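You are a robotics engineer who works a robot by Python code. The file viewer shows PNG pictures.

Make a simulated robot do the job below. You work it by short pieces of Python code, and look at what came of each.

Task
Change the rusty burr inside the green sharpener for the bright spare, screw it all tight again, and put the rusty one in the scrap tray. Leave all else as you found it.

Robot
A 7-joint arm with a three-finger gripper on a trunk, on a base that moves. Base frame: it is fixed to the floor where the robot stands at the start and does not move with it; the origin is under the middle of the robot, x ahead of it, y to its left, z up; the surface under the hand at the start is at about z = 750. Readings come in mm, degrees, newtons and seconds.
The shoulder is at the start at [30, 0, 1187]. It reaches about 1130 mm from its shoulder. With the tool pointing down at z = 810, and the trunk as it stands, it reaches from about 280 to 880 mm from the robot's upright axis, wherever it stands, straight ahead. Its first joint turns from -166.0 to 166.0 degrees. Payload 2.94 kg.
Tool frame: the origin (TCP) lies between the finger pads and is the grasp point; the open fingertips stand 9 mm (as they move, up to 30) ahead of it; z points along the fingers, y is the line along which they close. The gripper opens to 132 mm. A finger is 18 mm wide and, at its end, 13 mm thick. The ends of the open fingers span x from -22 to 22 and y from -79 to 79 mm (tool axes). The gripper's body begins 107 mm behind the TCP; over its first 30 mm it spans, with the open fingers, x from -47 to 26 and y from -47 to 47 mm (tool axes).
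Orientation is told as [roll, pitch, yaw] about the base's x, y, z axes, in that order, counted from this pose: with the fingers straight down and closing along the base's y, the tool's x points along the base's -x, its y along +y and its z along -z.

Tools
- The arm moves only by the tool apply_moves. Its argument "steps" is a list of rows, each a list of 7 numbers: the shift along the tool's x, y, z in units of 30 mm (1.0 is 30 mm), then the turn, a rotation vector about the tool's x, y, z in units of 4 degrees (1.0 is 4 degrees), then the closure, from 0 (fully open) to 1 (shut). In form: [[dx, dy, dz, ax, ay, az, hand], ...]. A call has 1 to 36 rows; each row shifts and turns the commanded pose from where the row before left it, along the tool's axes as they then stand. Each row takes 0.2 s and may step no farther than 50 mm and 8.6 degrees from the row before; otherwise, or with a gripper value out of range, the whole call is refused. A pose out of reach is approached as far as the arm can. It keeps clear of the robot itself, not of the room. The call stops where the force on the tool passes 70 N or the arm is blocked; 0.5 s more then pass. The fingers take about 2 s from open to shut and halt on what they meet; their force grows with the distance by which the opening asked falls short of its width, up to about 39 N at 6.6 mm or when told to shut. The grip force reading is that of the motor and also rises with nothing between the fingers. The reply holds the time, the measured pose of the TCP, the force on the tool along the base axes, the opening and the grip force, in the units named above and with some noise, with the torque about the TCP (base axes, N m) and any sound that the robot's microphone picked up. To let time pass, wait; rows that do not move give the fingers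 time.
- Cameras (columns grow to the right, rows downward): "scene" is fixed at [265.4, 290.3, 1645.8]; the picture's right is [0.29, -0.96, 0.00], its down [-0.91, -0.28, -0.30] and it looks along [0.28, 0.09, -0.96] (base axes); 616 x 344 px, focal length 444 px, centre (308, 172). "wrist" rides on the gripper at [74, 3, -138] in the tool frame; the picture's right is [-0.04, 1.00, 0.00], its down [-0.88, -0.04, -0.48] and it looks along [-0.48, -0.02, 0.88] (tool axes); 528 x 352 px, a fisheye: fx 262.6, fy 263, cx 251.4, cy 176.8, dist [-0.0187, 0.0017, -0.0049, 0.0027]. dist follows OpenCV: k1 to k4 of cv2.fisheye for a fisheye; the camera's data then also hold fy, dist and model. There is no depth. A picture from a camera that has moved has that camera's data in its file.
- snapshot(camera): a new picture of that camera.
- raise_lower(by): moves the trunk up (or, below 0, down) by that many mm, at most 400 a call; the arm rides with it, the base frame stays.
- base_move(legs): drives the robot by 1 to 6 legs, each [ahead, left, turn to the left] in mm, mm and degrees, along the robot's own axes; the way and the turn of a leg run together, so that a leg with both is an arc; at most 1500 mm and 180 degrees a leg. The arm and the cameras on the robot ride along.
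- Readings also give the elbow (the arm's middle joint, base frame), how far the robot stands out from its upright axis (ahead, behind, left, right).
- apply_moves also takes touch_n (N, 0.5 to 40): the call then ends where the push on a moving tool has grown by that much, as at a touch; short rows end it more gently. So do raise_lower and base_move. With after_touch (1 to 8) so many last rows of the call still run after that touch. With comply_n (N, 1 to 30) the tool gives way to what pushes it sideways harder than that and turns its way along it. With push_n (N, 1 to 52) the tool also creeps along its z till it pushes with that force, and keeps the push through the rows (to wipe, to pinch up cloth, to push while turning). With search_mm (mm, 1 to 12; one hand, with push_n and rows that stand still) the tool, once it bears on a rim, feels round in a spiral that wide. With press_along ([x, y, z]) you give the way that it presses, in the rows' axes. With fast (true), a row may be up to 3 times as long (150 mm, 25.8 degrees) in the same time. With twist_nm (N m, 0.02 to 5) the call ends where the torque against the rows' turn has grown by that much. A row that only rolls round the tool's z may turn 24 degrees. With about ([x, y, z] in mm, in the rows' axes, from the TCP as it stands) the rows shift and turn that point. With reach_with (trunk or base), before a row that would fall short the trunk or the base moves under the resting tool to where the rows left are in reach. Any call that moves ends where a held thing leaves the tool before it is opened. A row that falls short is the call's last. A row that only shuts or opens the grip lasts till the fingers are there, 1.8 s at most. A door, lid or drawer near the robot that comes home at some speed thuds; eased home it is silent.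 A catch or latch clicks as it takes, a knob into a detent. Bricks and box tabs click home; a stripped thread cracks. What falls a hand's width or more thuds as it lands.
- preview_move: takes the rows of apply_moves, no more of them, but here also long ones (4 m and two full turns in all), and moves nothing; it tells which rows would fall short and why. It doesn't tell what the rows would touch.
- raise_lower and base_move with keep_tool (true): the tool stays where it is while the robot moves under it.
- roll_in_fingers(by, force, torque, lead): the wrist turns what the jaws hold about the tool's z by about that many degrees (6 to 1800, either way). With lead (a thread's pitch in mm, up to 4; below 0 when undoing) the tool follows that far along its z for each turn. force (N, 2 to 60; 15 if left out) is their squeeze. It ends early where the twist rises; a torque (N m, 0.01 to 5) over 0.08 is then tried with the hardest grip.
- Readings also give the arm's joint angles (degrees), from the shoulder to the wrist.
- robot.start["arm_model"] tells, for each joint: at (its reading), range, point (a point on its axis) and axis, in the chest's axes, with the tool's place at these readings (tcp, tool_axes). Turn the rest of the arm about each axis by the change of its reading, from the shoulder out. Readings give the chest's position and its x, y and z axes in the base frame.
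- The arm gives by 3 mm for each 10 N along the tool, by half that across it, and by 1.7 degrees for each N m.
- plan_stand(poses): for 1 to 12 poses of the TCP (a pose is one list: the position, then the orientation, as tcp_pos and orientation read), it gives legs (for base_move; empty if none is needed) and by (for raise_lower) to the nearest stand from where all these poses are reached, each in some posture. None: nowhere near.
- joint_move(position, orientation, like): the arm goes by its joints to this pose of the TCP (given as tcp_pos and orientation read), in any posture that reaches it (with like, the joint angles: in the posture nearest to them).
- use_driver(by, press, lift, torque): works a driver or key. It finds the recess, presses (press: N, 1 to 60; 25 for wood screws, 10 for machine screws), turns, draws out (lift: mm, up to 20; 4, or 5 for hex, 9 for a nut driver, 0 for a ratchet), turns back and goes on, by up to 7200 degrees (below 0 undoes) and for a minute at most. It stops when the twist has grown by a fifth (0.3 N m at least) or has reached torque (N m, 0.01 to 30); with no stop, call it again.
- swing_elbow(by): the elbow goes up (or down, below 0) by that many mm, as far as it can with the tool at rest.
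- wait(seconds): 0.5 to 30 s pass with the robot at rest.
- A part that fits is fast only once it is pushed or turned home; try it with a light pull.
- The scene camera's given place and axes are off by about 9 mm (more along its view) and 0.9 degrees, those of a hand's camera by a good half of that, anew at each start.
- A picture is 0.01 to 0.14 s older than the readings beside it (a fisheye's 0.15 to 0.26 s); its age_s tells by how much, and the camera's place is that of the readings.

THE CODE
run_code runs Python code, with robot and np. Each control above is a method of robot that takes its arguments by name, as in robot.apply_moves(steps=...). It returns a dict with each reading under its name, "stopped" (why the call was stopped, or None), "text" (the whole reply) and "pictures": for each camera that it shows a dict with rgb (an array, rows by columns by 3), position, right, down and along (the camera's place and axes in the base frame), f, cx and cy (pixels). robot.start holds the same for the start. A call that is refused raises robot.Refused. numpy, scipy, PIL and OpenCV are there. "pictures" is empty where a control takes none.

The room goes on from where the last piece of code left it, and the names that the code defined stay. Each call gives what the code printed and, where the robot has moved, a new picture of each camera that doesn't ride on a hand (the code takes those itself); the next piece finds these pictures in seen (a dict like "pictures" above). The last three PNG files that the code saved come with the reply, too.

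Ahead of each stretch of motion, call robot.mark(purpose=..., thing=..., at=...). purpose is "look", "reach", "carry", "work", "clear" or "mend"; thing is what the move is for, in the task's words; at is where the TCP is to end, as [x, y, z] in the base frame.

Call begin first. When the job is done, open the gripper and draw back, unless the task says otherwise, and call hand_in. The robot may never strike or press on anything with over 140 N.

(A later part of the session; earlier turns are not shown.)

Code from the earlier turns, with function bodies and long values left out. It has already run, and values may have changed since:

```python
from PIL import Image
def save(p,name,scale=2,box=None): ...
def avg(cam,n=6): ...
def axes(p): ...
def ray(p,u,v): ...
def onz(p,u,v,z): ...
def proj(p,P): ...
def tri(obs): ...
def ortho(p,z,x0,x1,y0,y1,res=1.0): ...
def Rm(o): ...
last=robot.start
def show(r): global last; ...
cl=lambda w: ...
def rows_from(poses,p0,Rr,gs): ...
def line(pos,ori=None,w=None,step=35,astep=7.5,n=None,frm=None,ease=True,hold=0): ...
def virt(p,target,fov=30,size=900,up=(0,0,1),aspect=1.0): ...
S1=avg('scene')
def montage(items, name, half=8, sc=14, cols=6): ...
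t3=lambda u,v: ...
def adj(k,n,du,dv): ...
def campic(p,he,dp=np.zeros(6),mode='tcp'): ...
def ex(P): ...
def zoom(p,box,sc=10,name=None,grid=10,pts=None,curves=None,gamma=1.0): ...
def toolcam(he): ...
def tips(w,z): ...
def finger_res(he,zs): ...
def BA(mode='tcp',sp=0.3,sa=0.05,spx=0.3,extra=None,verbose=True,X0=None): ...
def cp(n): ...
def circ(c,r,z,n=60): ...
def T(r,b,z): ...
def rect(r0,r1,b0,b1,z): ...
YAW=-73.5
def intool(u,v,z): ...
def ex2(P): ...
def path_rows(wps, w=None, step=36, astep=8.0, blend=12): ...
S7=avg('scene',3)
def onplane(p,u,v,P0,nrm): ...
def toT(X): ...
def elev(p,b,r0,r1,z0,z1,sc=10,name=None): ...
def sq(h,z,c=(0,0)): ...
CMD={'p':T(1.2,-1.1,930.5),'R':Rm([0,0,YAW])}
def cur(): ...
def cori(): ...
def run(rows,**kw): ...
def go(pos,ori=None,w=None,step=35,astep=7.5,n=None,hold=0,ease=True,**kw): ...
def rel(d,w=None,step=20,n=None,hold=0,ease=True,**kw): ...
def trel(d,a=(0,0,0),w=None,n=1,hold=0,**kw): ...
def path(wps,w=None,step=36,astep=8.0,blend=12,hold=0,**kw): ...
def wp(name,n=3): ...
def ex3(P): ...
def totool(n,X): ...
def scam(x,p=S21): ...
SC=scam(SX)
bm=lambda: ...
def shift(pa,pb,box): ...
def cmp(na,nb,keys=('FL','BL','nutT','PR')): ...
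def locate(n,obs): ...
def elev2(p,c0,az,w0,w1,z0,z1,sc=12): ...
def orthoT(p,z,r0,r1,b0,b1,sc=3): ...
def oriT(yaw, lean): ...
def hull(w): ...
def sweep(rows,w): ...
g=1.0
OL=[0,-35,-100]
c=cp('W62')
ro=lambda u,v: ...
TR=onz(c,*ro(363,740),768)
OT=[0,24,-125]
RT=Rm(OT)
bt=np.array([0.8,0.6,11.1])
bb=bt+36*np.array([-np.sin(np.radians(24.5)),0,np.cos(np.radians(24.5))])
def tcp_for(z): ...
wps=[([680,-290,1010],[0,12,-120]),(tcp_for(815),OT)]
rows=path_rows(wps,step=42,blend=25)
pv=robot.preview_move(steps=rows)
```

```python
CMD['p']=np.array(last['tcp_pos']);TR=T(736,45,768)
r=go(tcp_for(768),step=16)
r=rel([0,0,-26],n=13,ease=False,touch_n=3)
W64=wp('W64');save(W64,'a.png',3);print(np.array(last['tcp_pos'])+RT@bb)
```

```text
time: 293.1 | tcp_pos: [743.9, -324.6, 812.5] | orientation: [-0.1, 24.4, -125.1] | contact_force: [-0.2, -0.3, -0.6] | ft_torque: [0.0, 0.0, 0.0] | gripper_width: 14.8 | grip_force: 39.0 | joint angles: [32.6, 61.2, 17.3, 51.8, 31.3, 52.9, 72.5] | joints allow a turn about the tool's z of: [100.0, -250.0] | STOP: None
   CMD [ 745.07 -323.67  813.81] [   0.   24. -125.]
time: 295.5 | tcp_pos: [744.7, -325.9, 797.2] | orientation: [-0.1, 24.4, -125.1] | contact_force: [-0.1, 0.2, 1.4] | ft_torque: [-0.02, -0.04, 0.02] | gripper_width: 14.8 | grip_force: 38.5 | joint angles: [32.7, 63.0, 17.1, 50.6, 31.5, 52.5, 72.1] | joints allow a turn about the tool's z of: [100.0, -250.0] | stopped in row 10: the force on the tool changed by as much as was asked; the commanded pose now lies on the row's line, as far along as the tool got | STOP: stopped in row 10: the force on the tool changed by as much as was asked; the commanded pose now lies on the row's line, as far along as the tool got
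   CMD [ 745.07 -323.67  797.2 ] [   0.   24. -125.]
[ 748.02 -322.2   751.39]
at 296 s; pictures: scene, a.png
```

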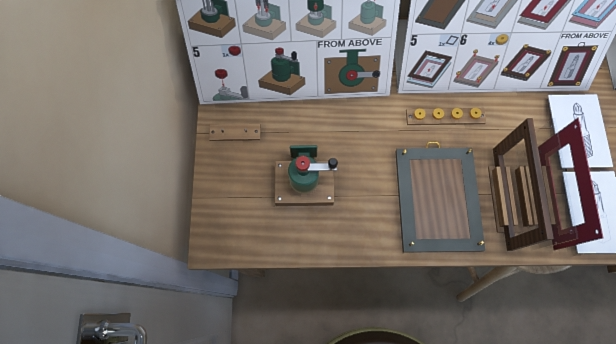

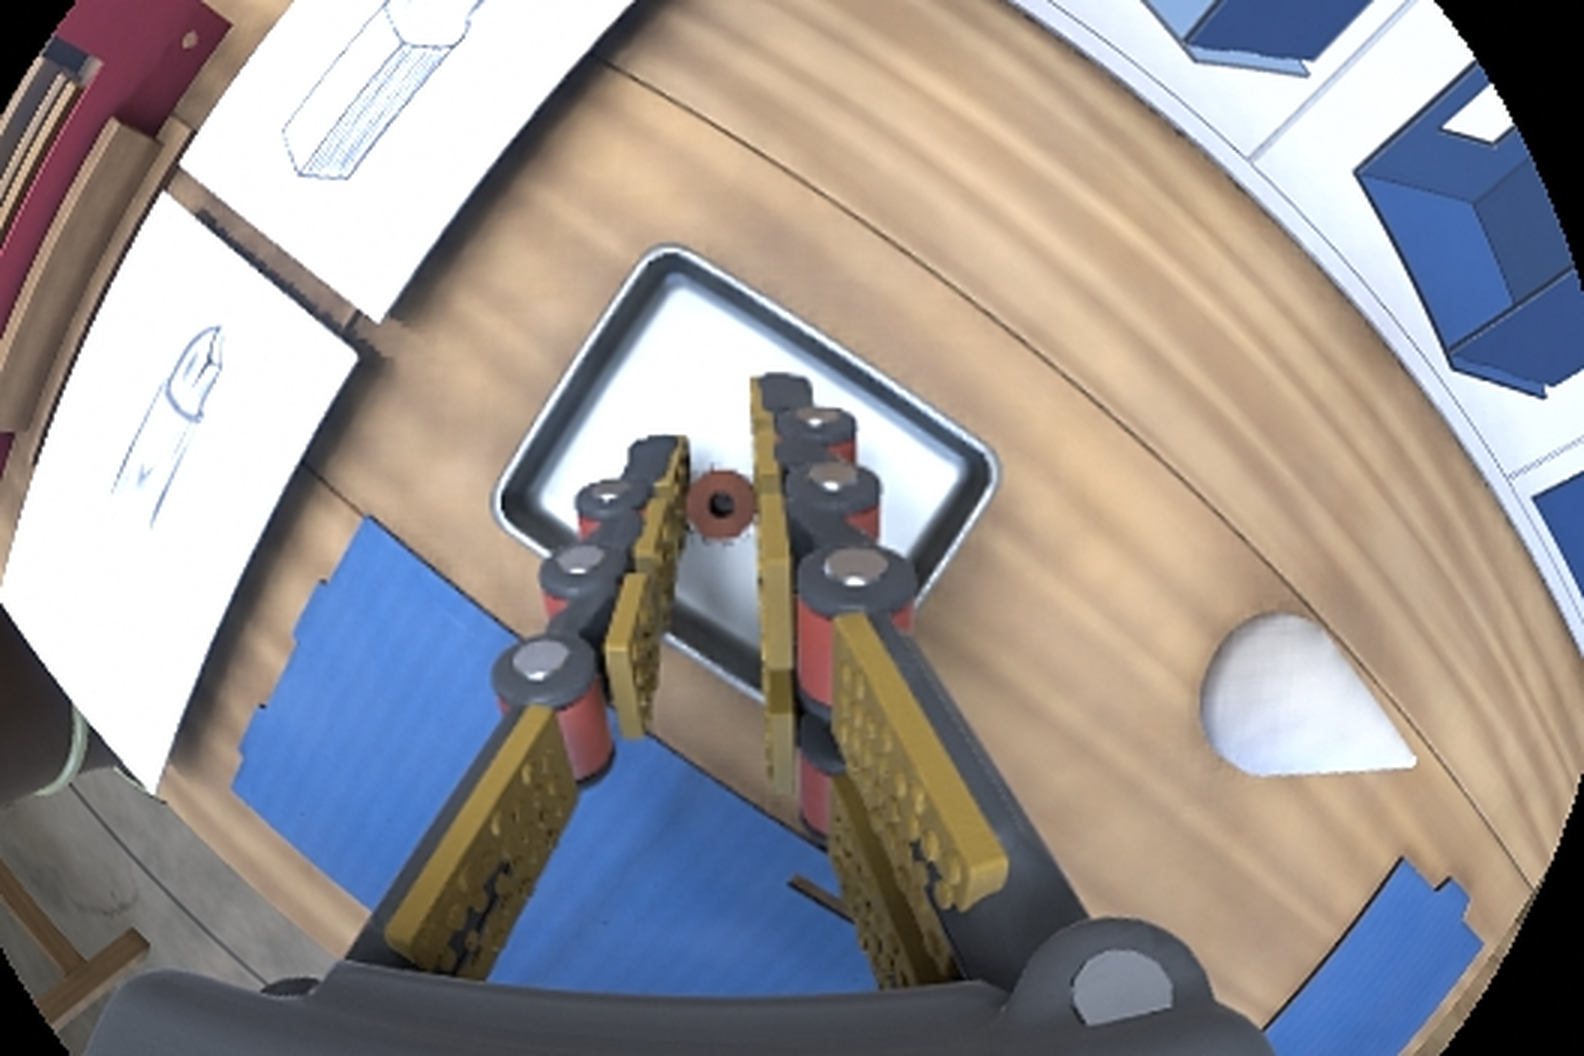

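```python
robot.mark(purpose='clear',thing='rusty burr in the scrap tray',at=[715,-315,1000])
r=trel([0,0,0],w=28)
r=rel([0,0,60],step=22)
r=go([715,-315,1000],[0,15,-125],w=132,step=30,hold=3)
W65=wp('W65');save(W65,'a.png',3);S65=avg('scene',5)
Image.fromarray(np.hstack([zoom(p,(265,135,350,215),9,grid=0) for p in (S1,S65)])).save('b.png')
Image.fromarray(np.vstack([zoom(p,(190,85,616,270),3.4,grid=0) for p in (S7,S65)])).save('c.png')
```

```text
time: 296.5 | tcp_pos: [745.4, -324.5, 796.2] | orientation: [-0.2, 24.4, -125.1] | contact_force: [0.8, -0.5, -0.6] | mean force: [-0.22, 0.08, 0.46] | ft_torque: [0.01, 0.04, 0.03] | gripper_width: 27.7 | grip_force: 0.0 | joint angles: [32.6, 63.1, 17.1, 50.5, 31.5, 52.6, 72.2] | joints allow a turn about the tool's z of: [100.0, -250.0] | STOP: None
   CMD [ 745.07 -323.67  797.2 ] [   0.   24. -125.]
time: 297.8 | tcp_pos: [743.5, -323.4, 859.4] | orientation: [-0.2, 24.4, -125.1] | contact_force: [0.2, -0.2, -0.1] | ft_torque: [0.02, -0.01, -0.02] | gripper_width: 27.7 | grip_force: 0.1 | joint angles: [32.6, 57.3, 16.7, 53.8, 30.4, 54.9, 74.0] | joints allow a turn about the tool's z of: [90.0, -250.0] | STOP: None
   CMD [ 745.07 -323.67  857.2 ] [   0.   24. -125.]
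time: 300.0 | tcp_pos: [713.1, -316.4, 999.6] | orientation: [-0.1, 15.4, -125.2] | contact_force: [-1.2, -0.7, -0.2] | mean force: [0.06, -0.1, -0.07] | ft_torque: [0.03, -0.02, 0.01] | gripper_width: 131.6 | grip_force: 0.0 | joint angles: [30.4, 41.9, 15.5, 63.5, 18.1, 58.9, 85.3] | joints allow a turn about the tool's z of: [80.0, -260.0] | STOP: None
   CMD [ 715. -315. 1000.] [   0.   15. -125.]
at 300 s; pictures: scene, a.png, b.png, c.png
```

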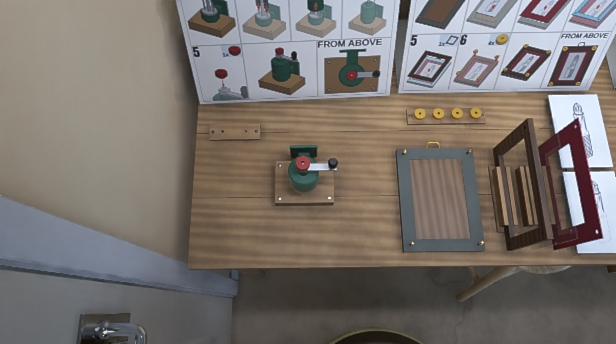

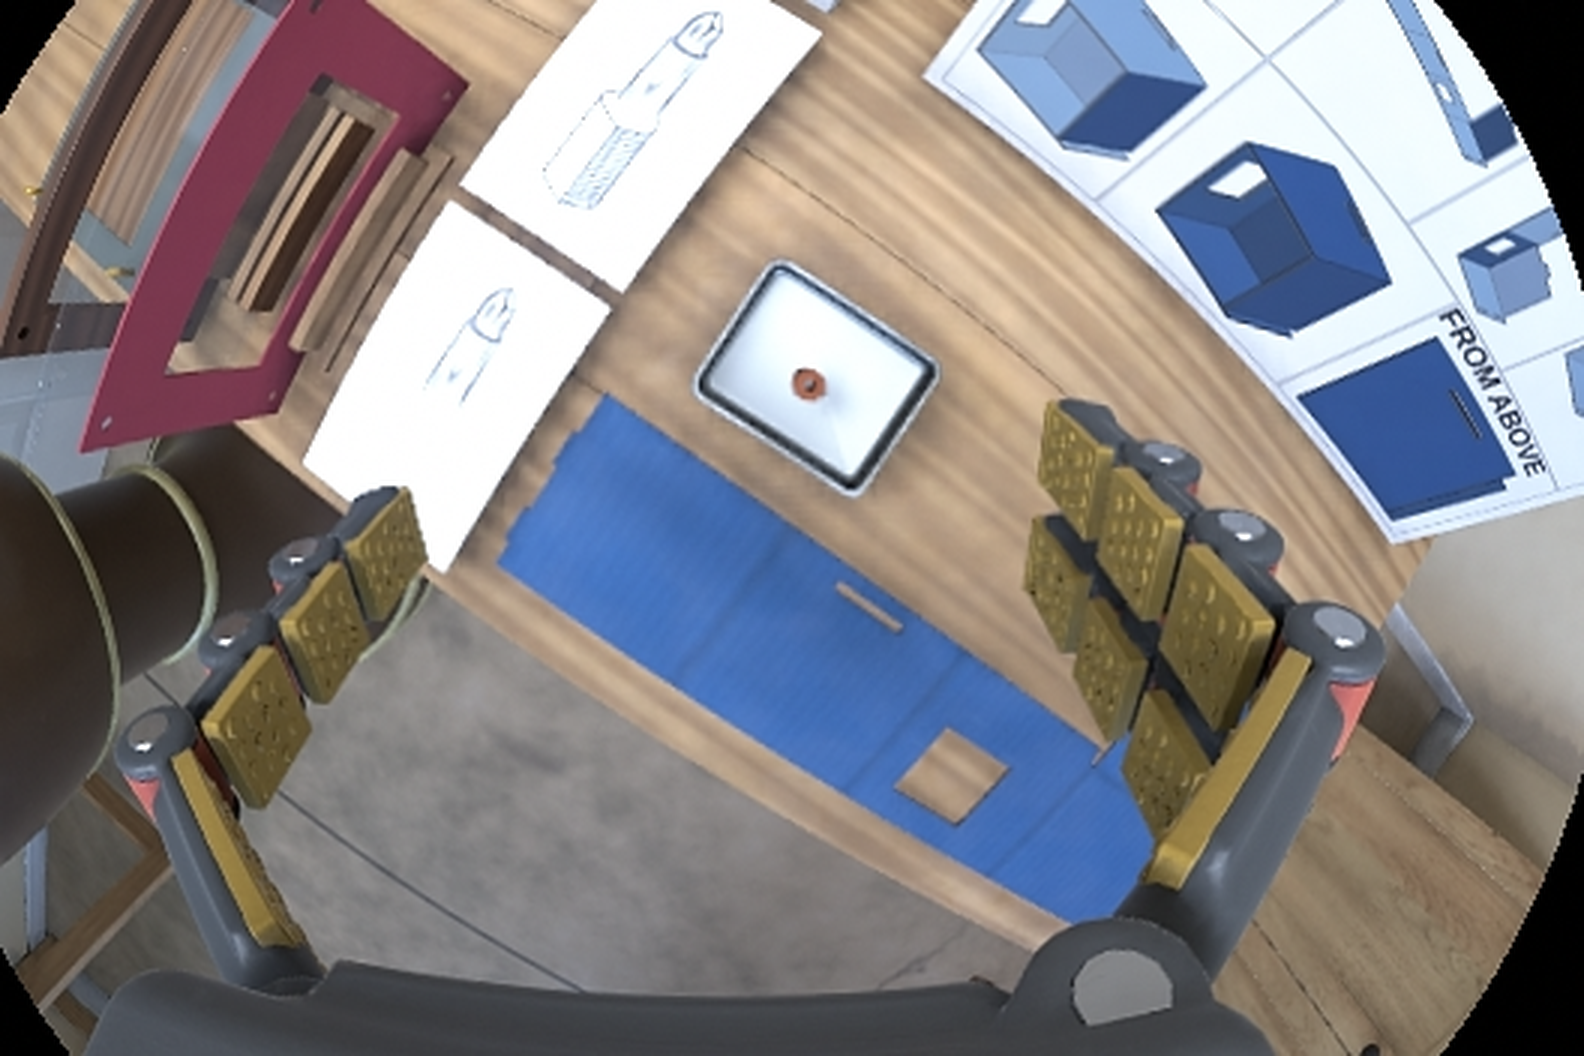

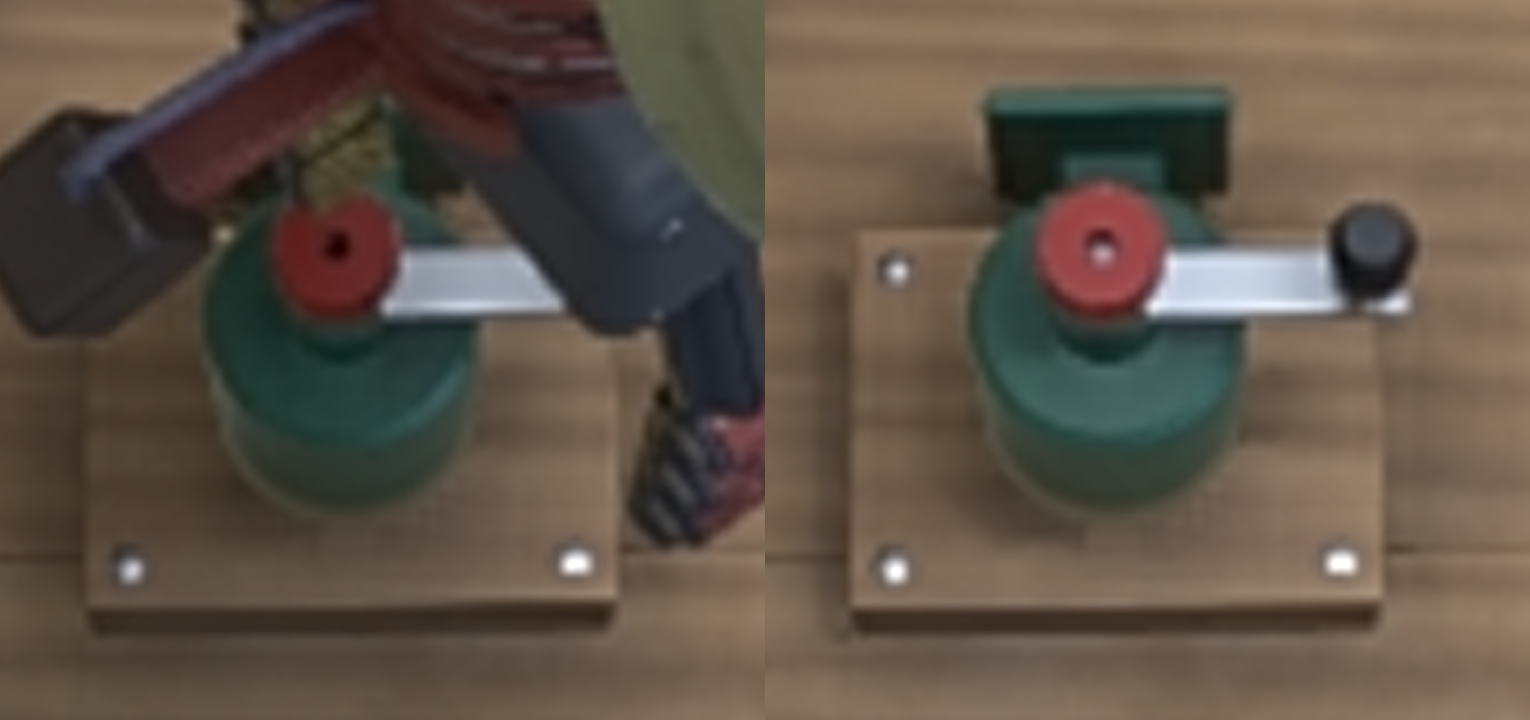

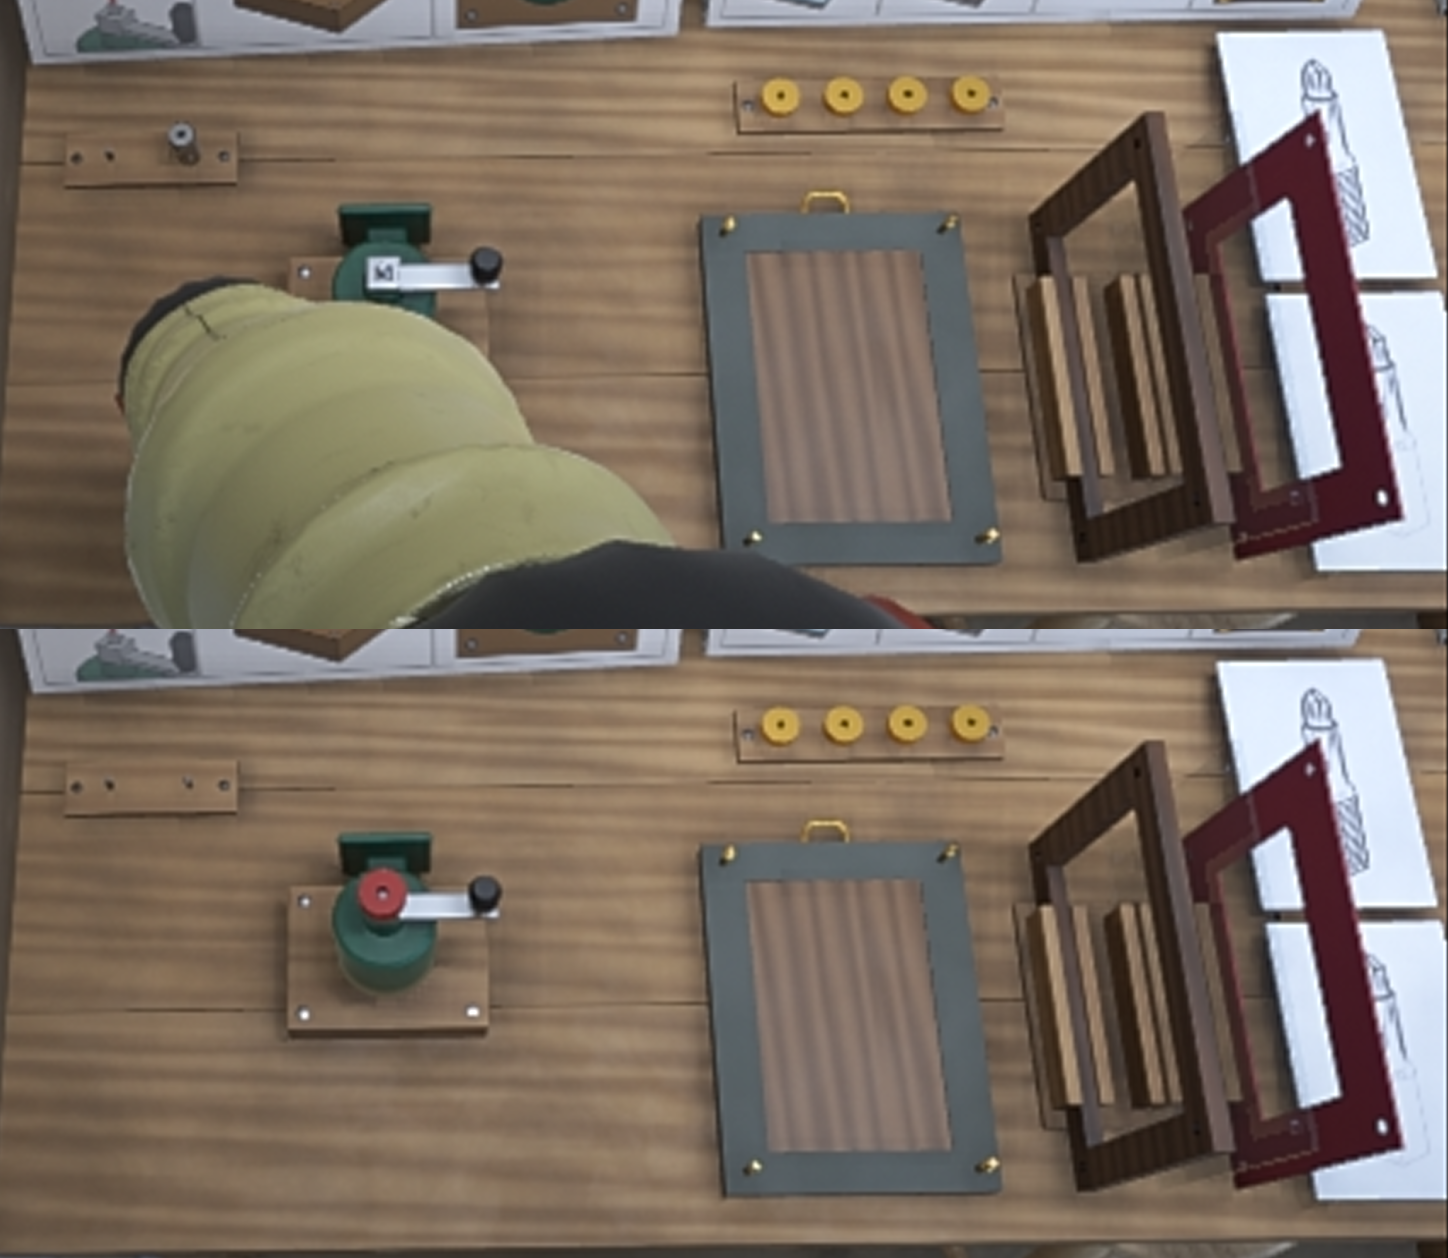

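Request:
hand_in()

```text
Handed in.
```

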